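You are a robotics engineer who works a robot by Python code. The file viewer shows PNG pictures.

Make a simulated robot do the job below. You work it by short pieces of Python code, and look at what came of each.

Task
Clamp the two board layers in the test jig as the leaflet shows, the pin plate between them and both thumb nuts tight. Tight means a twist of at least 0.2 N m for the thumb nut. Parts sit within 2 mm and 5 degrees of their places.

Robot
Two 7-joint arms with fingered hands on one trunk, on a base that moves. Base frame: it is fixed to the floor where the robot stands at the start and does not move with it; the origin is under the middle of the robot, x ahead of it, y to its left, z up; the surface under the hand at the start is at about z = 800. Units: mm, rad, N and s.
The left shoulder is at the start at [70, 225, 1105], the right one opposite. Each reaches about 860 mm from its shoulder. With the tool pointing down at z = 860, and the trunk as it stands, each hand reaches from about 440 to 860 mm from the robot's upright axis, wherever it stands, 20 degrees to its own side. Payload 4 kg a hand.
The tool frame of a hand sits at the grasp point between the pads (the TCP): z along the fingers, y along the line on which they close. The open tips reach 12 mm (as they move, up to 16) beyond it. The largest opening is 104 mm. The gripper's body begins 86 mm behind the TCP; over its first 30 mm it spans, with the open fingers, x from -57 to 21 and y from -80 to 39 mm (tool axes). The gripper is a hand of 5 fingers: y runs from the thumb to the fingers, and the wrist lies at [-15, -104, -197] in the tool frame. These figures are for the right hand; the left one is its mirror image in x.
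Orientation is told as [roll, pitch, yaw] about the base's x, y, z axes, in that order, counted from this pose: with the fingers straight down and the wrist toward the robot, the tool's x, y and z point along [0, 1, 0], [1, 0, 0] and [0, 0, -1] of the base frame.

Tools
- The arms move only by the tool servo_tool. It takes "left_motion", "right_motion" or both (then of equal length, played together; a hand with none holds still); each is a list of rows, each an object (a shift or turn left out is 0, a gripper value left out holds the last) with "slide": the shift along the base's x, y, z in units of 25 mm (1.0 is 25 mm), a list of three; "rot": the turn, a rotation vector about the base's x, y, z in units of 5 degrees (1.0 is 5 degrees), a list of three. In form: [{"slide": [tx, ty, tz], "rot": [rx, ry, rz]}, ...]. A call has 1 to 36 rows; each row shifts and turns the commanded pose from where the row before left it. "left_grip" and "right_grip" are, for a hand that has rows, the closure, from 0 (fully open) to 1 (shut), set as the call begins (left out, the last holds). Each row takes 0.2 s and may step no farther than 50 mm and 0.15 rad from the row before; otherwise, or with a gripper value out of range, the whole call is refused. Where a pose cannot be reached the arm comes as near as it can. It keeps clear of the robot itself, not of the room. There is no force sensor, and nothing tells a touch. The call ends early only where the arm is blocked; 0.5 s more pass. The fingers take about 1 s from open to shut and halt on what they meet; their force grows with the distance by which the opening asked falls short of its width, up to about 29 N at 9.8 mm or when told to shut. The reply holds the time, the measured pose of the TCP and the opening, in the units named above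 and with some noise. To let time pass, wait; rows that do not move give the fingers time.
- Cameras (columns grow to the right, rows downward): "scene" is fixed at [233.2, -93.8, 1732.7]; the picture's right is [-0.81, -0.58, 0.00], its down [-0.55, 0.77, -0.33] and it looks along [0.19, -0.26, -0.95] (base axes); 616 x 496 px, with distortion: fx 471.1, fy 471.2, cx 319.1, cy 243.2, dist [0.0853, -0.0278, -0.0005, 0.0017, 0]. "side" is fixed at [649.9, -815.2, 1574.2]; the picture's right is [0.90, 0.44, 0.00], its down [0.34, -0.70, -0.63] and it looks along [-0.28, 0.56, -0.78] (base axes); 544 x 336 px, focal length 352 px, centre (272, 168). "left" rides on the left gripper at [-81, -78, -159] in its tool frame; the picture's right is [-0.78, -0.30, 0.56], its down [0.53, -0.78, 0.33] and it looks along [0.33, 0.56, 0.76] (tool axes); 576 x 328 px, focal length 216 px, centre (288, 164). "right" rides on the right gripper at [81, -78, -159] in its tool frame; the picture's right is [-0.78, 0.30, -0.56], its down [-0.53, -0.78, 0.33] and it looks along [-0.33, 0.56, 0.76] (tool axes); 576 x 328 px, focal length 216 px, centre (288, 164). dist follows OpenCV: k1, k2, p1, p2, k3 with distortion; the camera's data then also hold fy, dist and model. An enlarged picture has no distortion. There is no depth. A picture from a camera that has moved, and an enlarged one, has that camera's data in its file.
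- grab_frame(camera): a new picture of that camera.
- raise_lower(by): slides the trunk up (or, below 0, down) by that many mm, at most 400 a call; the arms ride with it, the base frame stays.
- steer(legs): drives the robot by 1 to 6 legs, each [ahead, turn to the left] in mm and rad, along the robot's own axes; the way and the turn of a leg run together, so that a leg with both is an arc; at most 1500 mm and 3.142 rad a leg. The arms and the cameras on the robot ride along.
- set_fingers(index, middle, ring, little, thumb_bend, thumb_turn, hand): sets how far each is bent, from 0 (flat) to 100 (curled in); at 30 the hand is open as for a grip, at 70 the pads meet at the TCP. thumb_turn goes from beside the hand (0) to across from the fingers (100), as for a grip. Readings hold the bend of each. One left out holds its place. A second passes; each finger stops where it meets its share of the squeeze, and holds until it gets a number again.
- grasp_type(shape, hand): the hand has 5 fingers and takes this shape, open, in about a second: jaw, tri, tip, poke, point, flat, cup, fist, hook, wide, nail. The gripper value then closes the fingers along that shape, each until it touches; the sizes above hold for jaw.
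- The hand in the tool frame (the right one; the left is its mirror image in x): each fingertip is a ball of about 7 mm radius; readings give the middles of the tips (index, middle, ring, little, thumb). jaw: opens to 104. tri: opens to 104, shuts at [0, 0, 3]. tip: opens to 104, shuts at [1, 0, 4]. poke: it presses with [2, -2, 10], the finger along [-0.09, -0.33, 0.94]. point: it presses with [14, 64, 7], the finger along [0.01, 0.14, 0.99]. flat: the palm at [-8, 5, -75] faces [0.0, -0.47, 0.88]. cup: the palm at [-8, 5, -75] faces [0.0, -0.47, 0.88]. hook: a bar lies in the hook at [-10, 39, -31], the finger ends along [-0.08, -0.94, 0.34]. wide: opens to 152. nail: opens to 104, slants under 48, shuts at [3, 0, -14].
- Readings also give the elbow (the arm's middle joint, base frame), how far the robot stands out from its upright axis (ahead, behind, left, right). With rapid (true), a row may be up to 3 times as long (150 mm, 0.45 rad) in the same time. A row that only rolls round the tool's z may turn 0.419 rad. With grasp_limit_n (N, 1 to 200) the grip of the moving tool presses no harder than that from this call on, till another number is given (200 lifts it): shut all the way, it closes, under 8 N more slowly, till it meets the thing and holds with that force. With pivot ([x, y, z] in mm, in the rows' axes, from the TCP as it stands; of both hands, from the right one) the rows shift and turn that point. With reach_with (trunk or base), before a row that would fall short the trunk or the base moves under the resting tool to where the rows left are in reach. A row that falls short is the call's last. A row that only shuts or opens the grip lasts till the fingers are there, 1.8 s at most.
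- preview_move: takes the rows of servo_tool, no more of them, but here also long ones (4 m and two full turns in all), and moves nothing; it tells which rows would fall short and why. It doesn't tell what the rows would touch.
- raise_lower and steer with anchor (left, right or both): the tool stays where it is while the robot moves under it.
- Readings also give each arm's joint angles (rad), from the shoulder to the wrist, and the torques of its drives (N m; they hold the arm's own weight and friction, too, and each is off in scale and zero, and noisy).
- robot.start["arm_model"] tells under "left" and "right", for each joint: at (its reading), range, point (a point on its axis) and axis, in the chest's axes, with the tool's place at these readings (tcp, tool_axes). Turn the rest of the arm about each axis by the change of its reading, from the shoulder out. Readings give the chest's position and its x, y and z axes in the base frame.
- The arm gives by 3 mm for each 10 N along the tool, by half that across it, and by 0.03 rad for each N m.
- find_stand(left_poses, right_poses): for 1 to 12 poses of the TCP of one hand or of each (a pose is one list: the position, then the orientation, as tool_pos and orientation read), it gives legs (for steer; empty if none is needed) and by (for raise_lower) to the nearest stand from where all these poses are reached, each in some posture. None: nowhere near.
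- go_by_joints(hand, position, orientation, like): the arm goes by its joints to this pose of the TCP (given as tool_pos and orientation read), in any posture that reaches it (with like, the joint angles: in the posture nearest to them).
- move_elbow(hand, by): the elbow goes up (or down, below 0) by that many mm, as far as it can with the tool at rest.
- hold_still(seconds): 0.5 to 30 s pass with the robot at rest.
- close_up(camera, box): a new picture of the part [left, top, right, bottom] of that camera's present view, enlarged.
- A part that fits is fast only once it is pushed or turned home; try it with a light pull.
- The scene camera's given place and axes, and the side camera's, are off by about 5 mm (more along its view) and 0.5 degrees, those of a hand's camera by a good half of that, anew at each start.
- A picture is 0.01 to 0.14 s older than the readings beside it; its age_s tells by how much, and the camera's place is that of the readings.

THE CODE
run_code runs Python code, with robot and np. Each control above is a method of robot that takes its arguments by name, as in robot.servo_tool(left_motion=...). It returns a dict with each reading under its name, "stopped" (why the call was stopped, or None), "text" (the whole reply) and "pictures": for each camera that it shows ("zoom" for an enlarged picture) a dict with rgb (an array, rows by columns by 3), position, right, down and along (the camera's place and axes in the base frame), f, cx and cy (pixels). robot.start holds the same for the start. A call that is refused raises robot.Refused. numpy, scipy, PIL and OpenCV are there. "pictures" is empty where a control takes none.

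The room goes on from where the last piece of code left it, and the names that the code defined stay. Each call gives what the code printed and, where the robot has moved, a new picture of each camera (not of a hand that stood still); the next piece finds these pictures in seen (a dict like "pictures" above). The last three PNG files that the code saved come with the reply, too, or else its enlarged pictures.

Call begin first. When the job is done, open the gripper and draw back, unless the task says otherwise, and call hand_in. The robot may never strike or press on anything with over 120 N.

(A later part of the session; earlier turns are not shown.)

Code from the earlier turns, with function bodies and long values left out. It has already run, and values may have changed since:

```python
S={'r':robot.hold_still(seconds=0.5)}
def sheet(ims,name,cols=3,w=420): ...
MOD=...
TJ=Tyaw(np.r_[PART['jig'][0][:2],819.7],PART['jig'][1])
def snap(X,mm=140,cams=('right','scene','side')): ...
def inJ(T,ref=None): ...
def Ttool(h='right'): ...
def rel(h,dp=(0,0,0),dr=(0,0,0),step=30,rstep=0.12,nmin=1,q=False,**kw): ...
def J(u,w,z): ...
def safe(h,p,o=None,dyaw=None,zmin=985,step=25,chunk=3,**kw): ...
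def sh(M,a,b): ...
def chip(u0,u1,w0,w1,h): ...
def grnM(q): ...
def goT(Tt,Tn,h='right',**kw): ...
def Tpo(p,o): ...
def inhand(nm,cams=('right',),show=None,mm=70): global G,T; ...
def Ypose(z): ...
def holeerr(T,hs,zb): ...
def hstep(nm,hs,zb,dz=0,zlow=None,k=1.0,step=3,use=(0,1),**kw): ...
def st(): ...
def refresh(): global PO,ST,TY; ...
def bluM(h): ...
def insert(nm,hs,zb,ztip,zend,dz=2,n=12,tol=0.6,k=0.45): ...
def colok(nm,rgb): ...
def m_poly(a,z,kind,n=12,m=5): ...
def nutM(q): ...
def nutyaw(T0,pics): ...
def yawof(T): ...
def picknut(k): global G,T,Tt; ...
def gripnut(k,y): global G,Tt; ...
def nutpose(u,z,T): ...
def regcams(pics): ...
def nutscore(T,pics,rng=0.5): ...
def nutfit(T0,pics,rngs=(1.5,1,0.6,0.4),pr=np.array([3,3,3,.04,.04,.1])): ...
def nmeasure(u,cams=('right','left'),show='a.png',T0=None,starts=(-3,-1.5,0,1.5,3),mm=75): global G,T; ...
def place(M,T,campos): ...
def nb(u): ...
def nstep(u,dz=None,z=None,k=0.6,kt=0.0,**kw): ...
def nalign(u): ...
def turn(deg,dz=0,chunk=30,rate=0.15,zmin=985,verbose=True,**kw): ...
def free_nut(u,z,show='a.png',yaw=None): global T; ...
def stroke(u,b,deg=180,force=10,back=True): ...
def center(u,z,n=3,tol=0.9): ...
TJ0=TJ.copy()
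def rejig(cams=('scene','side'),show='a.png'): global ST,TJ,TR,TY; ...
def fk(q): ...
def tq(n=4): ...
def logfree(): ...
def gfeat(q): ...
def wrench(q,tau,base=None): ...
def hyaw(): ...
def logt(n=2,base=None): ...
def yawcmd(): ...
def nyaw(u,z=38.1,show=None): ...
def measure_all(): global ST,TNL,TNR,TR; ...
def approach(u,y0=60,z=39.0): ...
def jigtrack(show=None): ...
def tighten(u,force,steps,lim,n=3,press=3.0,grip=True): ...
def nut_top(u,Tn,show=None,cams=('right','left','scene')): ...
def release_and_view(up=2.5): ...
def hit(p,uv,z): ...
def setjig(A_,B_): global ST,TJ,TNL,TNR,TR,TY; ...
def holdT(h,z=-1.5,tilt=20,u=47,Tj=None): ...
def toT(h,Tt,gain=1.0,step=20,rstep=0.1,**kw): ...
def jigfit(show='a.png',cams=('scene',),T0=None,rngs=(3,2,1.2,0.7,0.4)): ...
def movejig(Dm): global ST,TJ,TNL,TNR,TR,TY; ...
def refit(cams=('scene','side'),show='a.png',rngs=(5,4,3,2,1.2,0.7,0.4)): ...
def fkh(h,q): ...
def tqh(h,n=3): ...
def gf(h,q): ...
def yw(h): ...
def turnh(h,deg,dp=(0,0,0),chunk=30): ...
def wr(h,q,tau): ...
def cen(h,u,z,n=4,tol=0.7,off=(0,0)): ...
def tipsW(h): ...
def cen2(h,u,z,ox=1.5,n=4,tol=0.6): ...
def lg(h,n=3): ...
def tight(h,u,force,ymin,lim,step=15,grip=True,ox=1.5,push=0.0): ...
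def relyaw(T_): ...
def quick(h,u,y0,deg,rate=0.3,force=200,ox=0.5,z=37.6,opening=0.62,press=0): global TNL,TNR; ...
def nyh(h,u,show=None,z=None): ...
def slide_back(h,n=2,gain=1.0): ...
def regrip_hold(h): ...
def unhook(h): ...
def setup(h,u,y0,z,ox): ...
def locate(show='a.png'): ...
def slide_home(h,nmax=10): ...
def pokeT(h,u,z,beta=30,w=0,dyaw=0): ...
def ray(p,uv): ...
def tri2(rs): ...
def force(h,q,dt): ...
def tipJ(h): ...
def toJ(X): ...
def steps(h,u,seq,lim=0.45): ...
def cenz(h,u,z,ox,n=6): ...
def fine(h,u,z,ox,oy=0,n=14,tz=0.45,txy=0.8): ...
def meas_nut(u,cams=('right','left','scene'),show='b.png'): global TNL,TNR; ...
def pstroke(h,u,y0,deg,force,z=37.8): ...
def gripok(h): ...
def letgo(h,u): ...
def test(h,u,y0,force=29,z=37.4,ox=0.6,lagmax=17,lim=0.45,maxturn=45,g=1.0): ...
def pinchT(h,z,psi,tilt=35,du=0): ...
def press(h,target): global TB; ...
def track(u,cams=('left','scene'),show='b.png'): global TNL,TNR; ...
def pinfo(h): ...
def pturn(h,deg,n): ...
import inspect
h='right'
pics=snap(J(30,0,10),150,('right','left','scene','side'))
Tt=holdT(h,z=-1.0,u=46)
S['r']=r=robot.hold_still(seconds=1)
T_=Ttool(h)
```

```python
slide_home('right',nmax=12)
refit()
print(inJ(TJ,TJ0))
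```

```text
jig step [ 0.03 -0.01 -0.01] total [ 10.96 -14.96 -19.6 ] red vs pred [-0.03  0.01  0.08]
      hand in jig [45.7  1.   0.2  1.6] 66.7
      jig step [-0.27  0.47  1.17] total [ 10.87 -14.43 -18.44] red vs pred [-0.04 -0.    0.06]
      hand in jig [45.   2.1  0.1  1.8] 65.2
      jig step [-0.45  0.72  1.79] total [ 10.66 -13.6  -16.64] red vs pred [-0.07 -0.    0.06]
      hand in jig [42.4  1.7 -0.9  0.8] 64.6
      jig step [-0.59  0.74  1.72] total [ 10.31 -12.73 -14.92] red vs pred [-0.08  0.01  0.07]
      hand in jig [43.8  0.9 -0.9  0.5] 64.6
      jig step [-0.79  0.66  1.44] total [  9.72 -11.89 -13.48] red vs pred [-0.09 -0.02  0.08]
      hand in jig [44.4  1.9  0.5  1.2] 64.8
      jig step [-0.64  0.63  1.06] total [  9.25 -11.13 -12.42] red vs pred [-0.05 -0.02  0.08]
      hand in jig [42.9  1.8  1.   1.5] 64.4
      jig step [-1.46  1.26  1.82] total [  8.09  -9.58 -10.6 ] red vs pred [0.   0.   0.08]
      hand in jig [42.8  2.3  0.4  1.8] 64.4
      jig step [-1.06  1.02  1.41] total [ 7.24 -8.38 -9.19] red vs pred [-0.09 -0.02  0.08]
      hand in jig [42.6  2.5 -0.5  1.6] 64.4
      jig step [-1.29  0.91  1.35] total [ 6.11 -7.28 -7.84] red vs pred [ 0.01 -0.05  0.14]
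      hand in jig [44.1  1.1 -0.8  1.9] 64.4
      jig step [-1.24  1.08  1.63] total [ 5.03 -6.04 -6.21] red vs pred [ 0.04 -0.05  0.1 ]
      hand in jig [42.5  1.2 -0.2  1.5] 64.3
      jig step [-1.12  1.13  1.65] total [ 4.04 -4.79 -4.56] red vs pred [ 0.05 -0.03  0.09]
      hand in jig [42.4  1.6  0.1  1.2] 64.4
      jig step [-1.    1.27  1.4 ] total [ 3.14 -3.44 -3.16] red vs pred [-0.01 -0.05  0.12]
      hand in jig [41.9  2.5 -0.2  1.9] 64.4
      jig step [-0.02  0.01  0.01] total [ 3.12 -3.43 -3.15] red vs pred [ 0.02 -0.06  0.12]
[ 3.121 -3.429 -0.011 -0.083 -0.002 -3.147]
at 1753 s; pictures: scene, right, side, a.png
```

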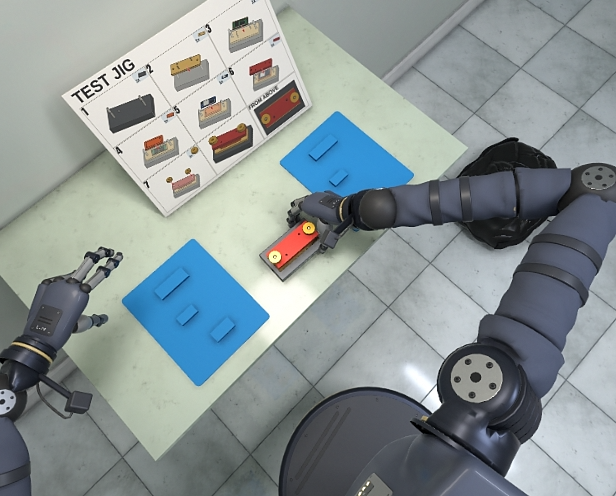

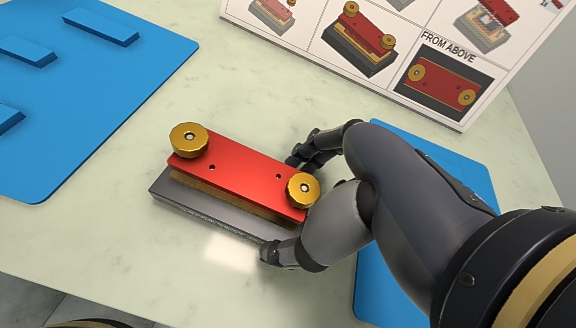

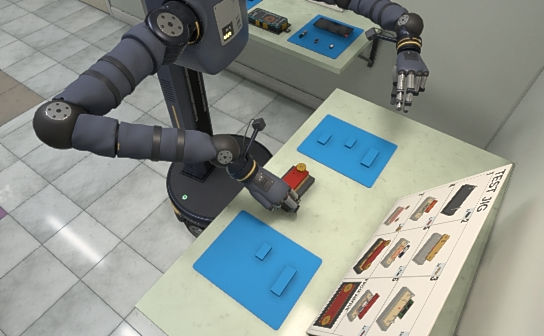

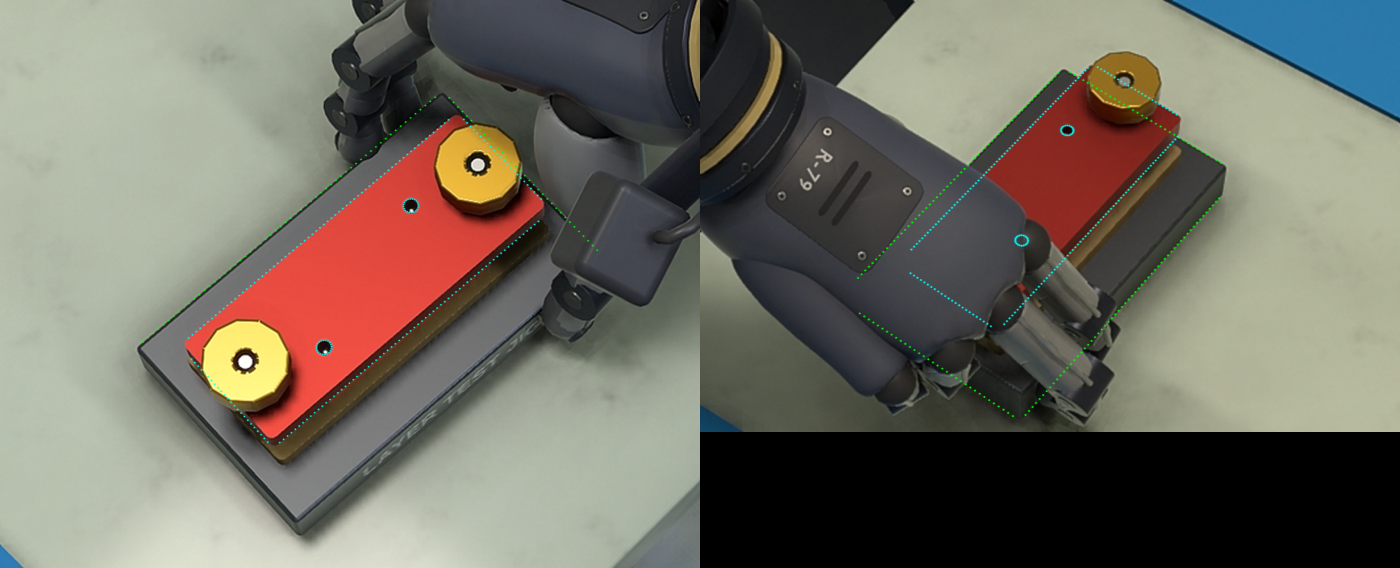

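```python
slide_home('right',nmax=6)
refit(show=None)
print(inJ(TJ,TJ0))
```

```text
jig step [-0.8   1.01  1.44] total [ 2.38 -2.37 -1.7 ] red vs pred [ 0.03 -0.07  0.12]
      hand in jig [41.5  2.2 -0.8  1.8] 65.1
      jig step [-1.    1.17  1.51] total [ 1.41 -1.17 -0.19] red vs pred [ 0.   -0.02  0.12]
      hand in jig [40.8  2.8 -0.4  1.2] 65.1
      jig step [-1.08  1.02  0.82] total [ 0.33 -0.15  0.63] red vs pred [ 0.09 -0.02  0.1 ]
      hand in jig [40.6  2.7 -0.1  0.9] 65.0
      jig step [-0.    0.01  0.02] total [ 0.33 -0.14  0.65] red vs pred [-0.01 -0.02  0.11]
[ 0.329 -0.139 -0.006 -0.087 -0.005  0.649]
at 1765 s; pictures: scene, right, side, 4669_zoom.png, 4671_zoom.png, 4673_zoom.png
```

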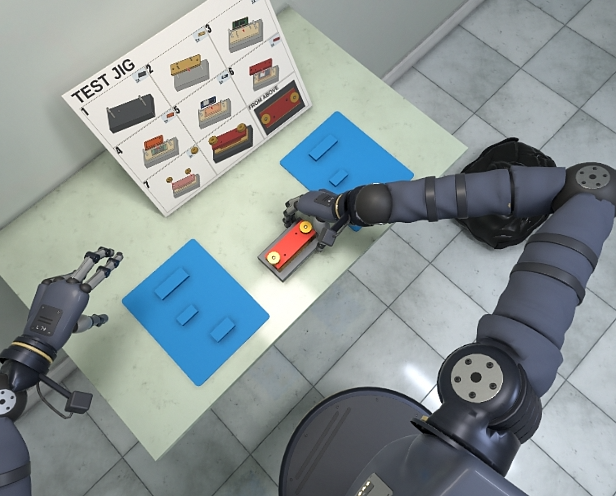

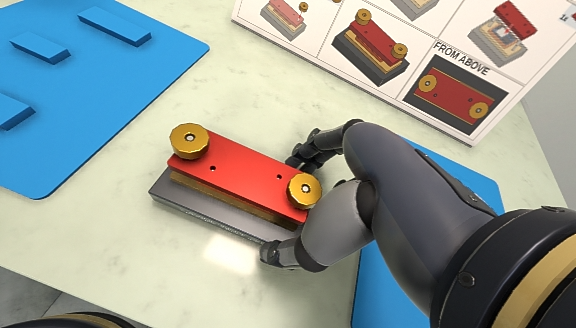

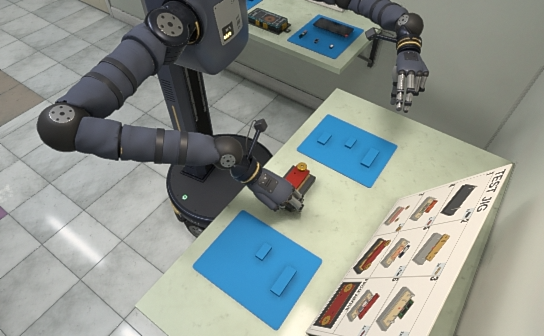

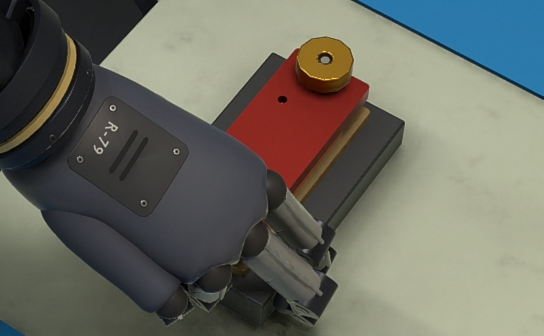

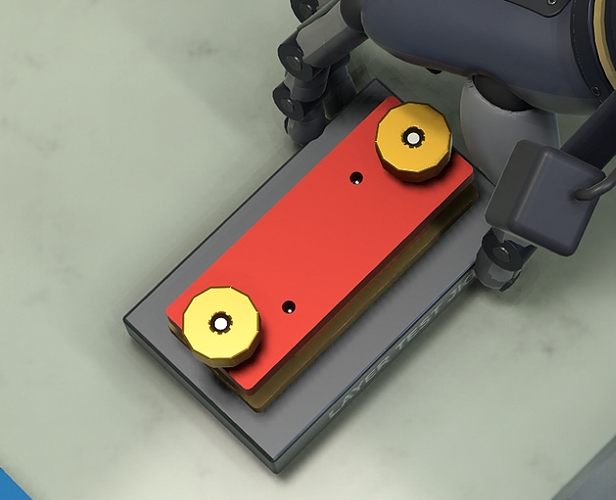

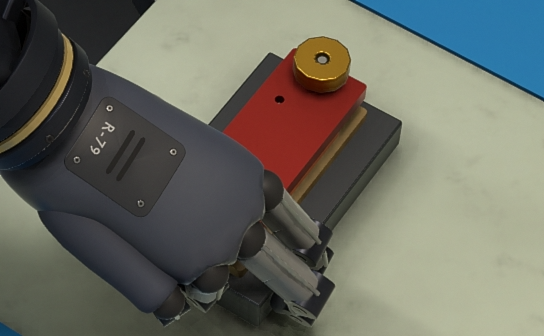

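```python
rel(h,q=True,right_grip=0.08,nmin=3);S['r']=robot.hold_still(seconds=0.5)
print(S['r']['right_width'])
zt=Ttool(h)[:3,2]
rel(h,-zt*20,step=6)
rel(h,-zt*55,step=15)
safe('right',J(95,0,115),[0,0,-5])
print(locate(show=None), inJ(TJ,TJ0))
measure_all()
meas_nut(-45,show='a.png');meas_nut(45,show='c.png')
```

```text
94.8
right [460.0, -349.3, 840.0] [20.   -0.29 -8.19] w 94.8 q [0.944, 1.604, -1.239, 2.14, 1.112, -0.632, 1.007] stop None t 1770.4
   meas-cmd [ 3.824  0.442 26.127] [-0.492 -1.153 -0.196]
right [457.9, -368.6, 889.8] [20.   -0.29 -8.19] w 94.8 q [1.0, 1.681, -1.145, 2.136, 1.351, -0.714, 0.831] stop None t 1771.8
   meas-cmd [ 4.66  -0.279 24.243] [-0.492 -1.153 -0.196]
right [448.2, -400.0, 935.7] [-0.17  0.11 -5.16] w 94.8 q [1.077, 1.63, -0.979, 2.189, 1.23, -1.138, 0.738] stop None t 1773.7
  elbows [[63, -556, 1116], [71, -554, 1112]]
stud distance 89.64008926796855
      jig step [ 0.06 -0.14  0.22] total [ 0.37 -0.14  0.7 ] red vs pred [-0.08  0.    0.02]
[ 0.06  -0.138 -0.001 -0.002 -0.002  0.224] [ 0.37  -0.143 -0.007 -0.002 -0.002  0.7  ]
 fit scene:83/84(0.02) side:72/95(0.07)
 sd [0.032 0.04  0.01  0.027 0.028 0.044] cam shifts []
jig moved [-0.025 -0.008 -0.002 -0.     0.     0.003] total [ 0.345 -0.151 -0.008 -0.002 -0.002  0.703]
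red [ 0.616  0.631 23.427 -0.798 -0.015 -0.042]
red [ 0.647  0.631 23.263  0.129  0.009 -0.026]
  free nut bottom [ 0.01  -0.021 23.264] tilt [0.567 0.247] yaw mod30 27.4 score [55. 65.]
  free nut bottom [ 0.172  0.042 23.387] tilt [-0.313  0.118] yaw mod30 6.6 score [58. 57.]
   nut -45 rel 15.3 -> 15.7 adv(mod30) -0.4 z 37.38 cands [(15, 138), (15, 138), (15, 138), (2, 96), (16, 139), (15, 139)]
   nut 45 rel 6.2 -> 5.8 adv(mod30) 0.3 z 37.29 cands [(6, 153), (6, 154), (6, 153), (11, 125), (6, 152), (6, 152)]
at 1793 s; pictures: scene, right, side, b.png, a.png, c.png
```

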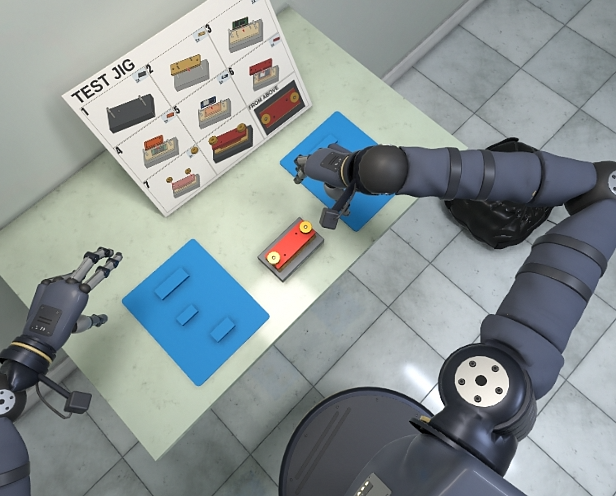

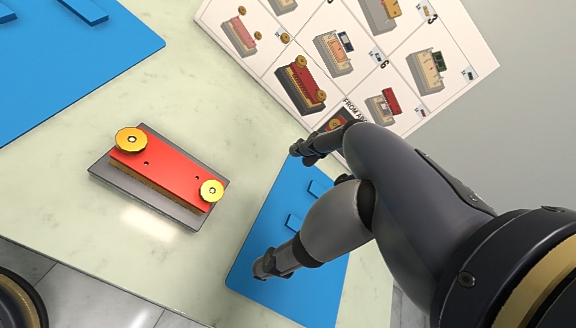

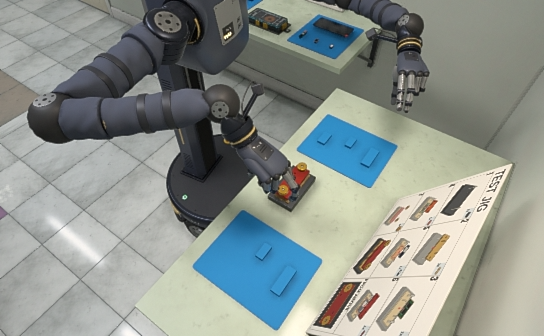

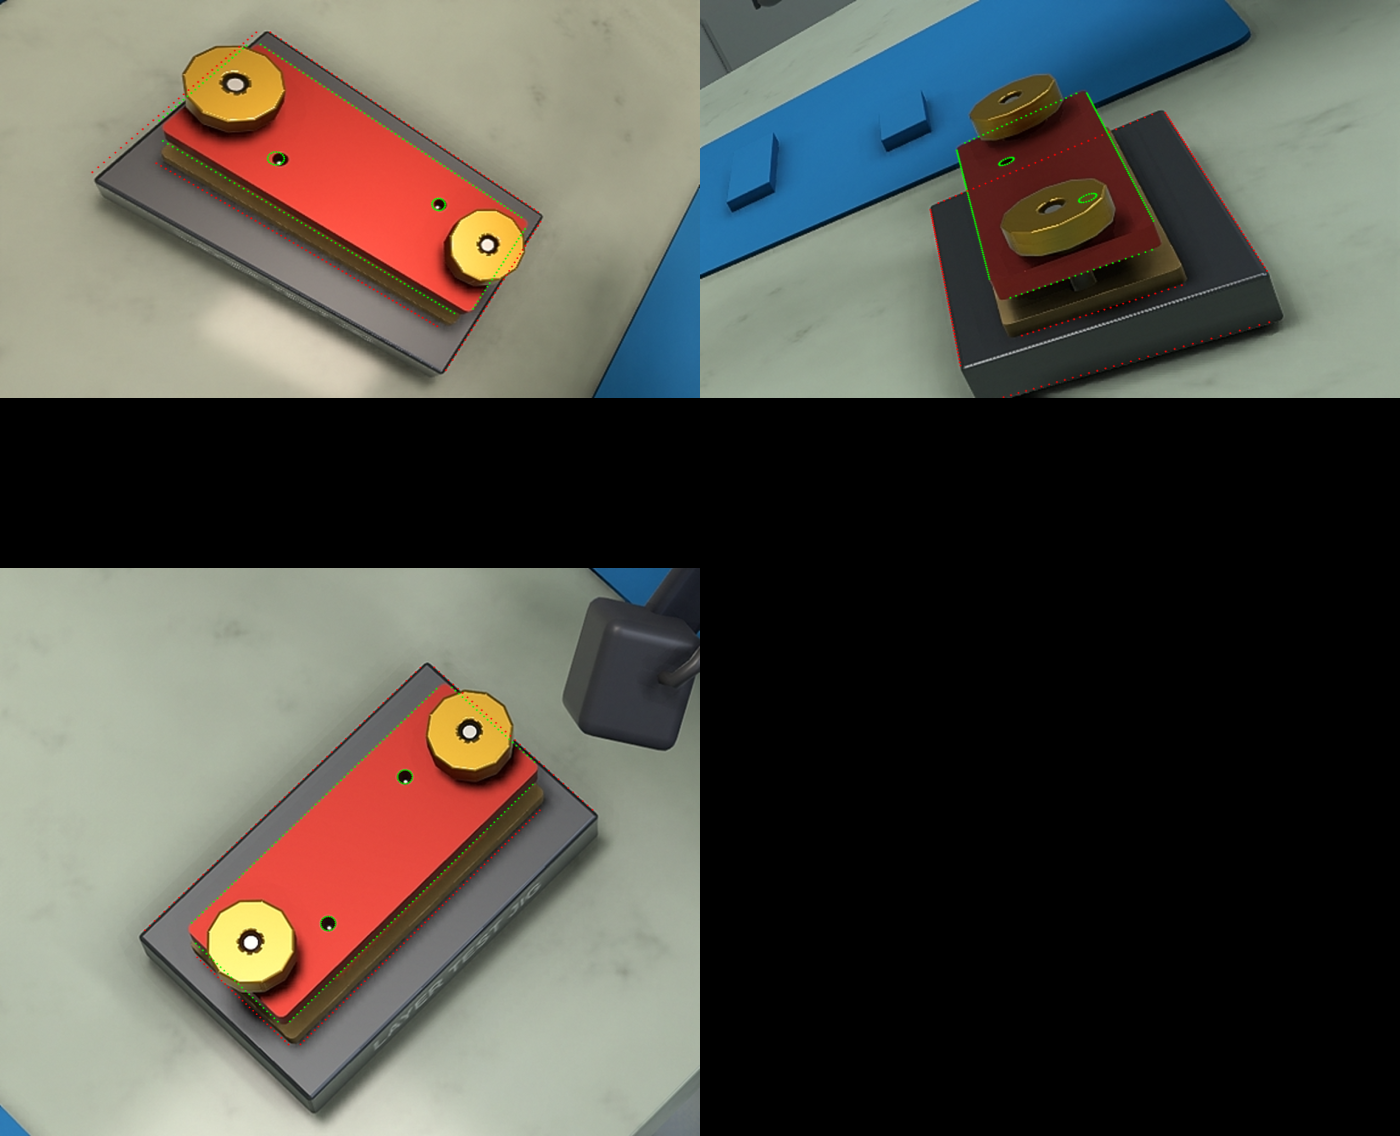

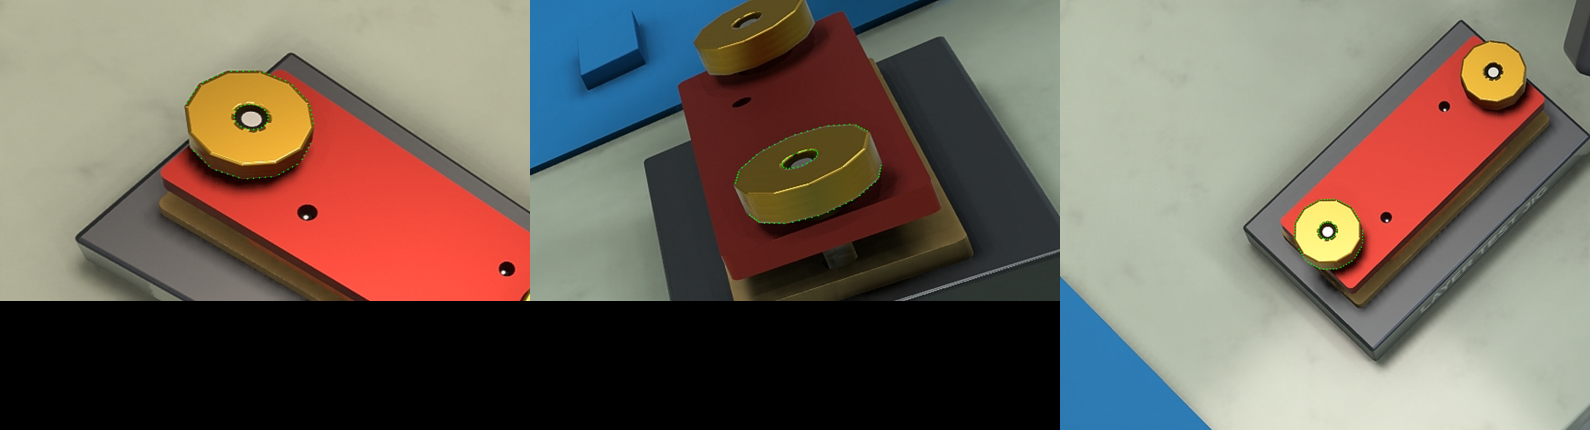

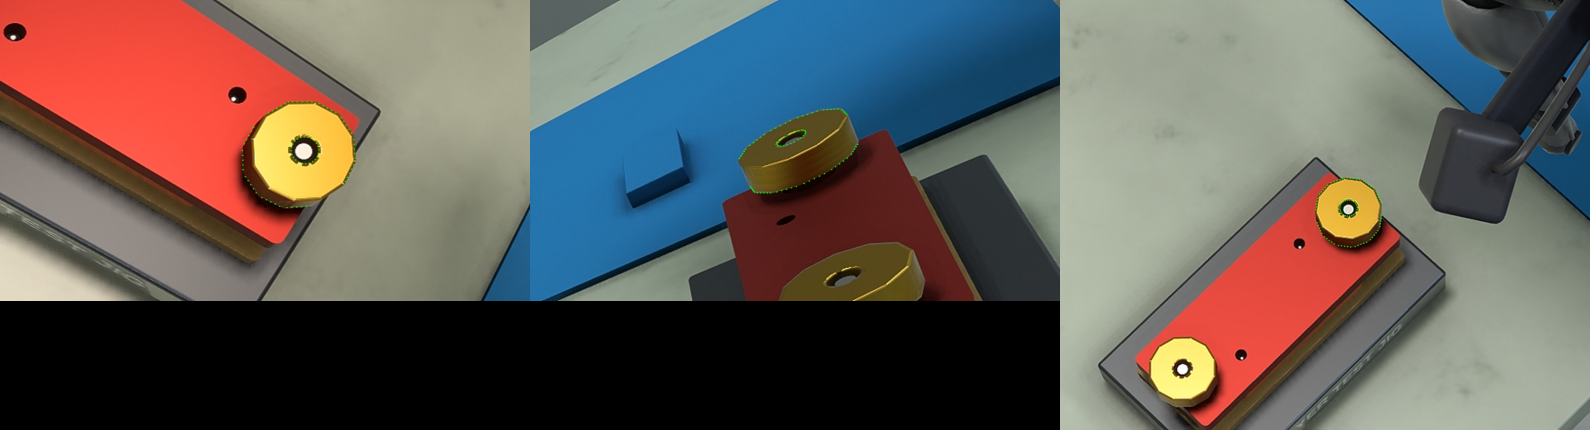

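```python
safe('right',J(130,0,180),[0,0,-5])
rel('right',q=True,right_grip=0.0,grasp_limit_n=200,nmin=3)
safe('left',[590,-30,1010],[0,-15,-68])
rel('left',q=True,left_grip=0.0,grasp_limit_n=200,nmin=3)
z1=robot.close_up(camera='scene',box=[55,0,320,220])['pictures']['zoom']['rgb']
z2=robot.close_up(camera='scene',box=[235,70,320,140])['pictures']['zoom']['rgb']
z3=robot.close_up(camera='scene',box=[245,210,335,285])['pictures']['zoom']['rgb']
z4=robot.close_up(camera='side',box=[245,155,335,215])['pictures']['zoom']['rgb']
sheet([z1,z2,z3,z4],'a.png',cols=2,w=760)
```

```text
right [442.6, -432.5, 1000.5] [-0.11  0.11 -5.16] w 94.8 q [1.161, 1.663, -0.853, 2.089, 1.422, -1.269, 0.562] stop None t 1795.8
  elbows [[58, -557, 1117]]
left [590.0, -30.5, 1009.2] [  0.17 -14.9  -67.78] w 97.7 q [1.632, 0.499, -1.428, 1.511, 1.784, -0.852, -0.215] stop None t 1804.0
  elbows [[367, 367, 1072], [371, 364, 1118]]
at 1806 s; pictures: scene, right, left, side, a.png
```

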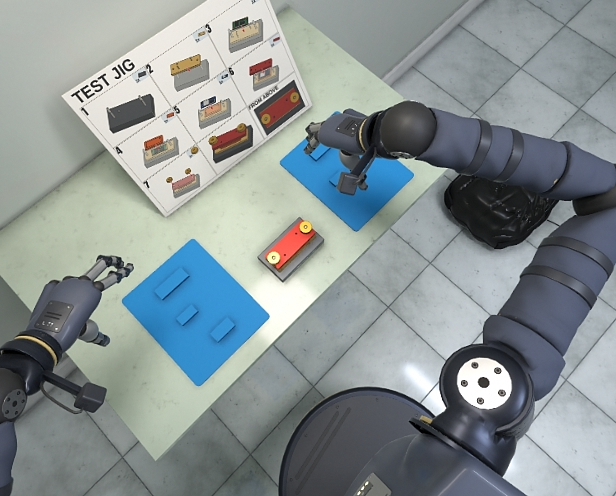

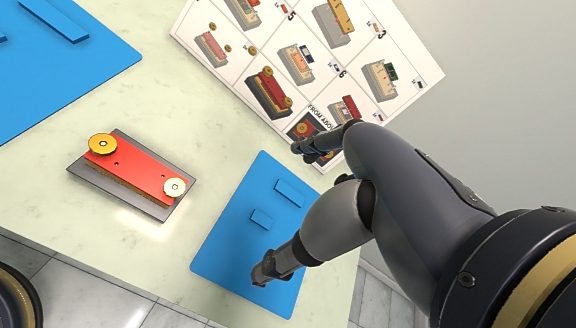

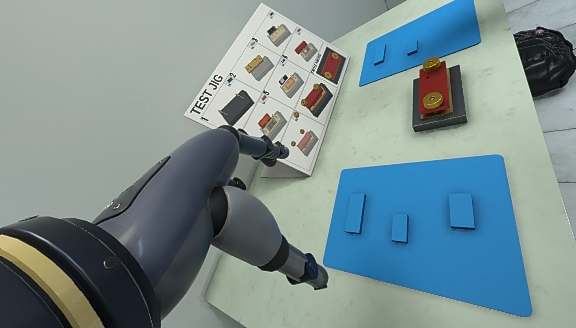

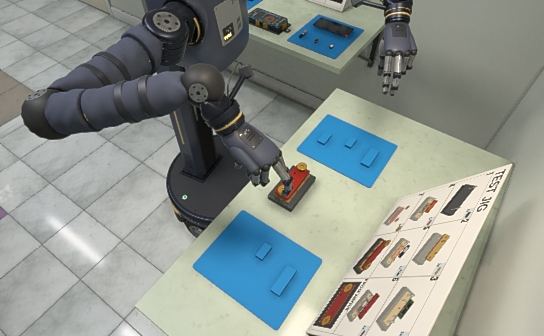

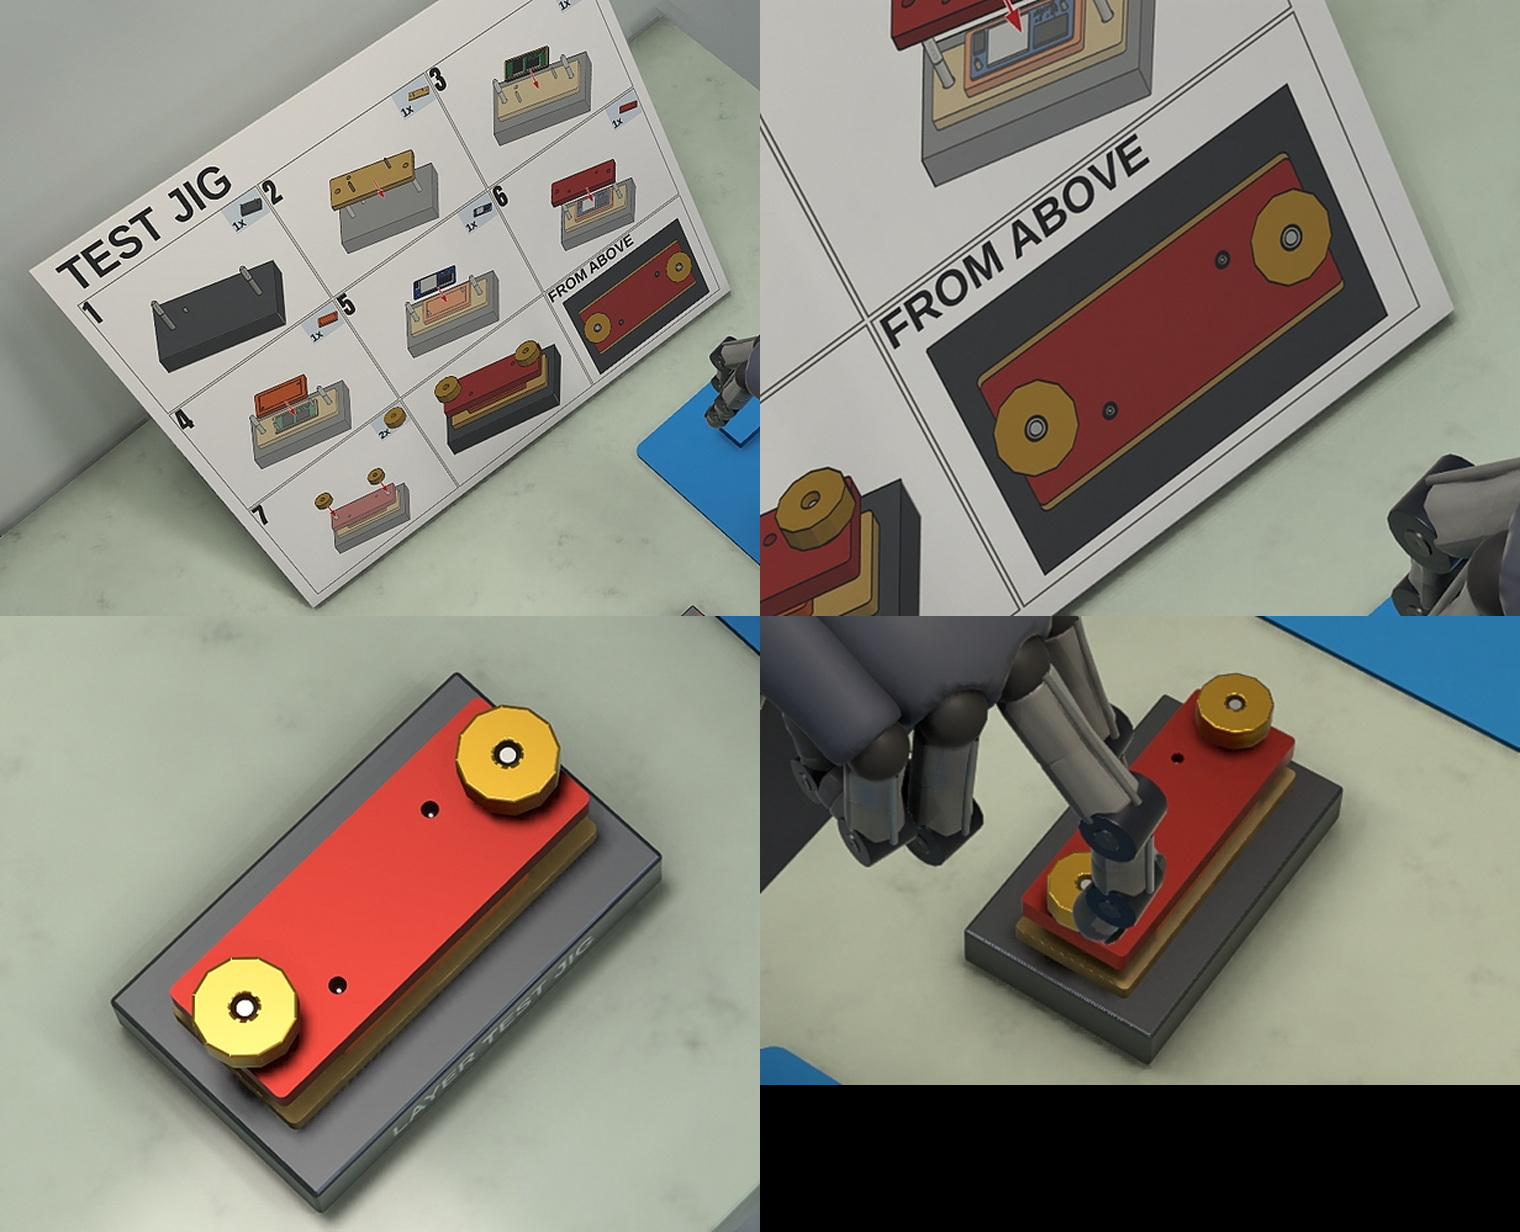

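Request:
hand_in()

```text
Handed in.
```

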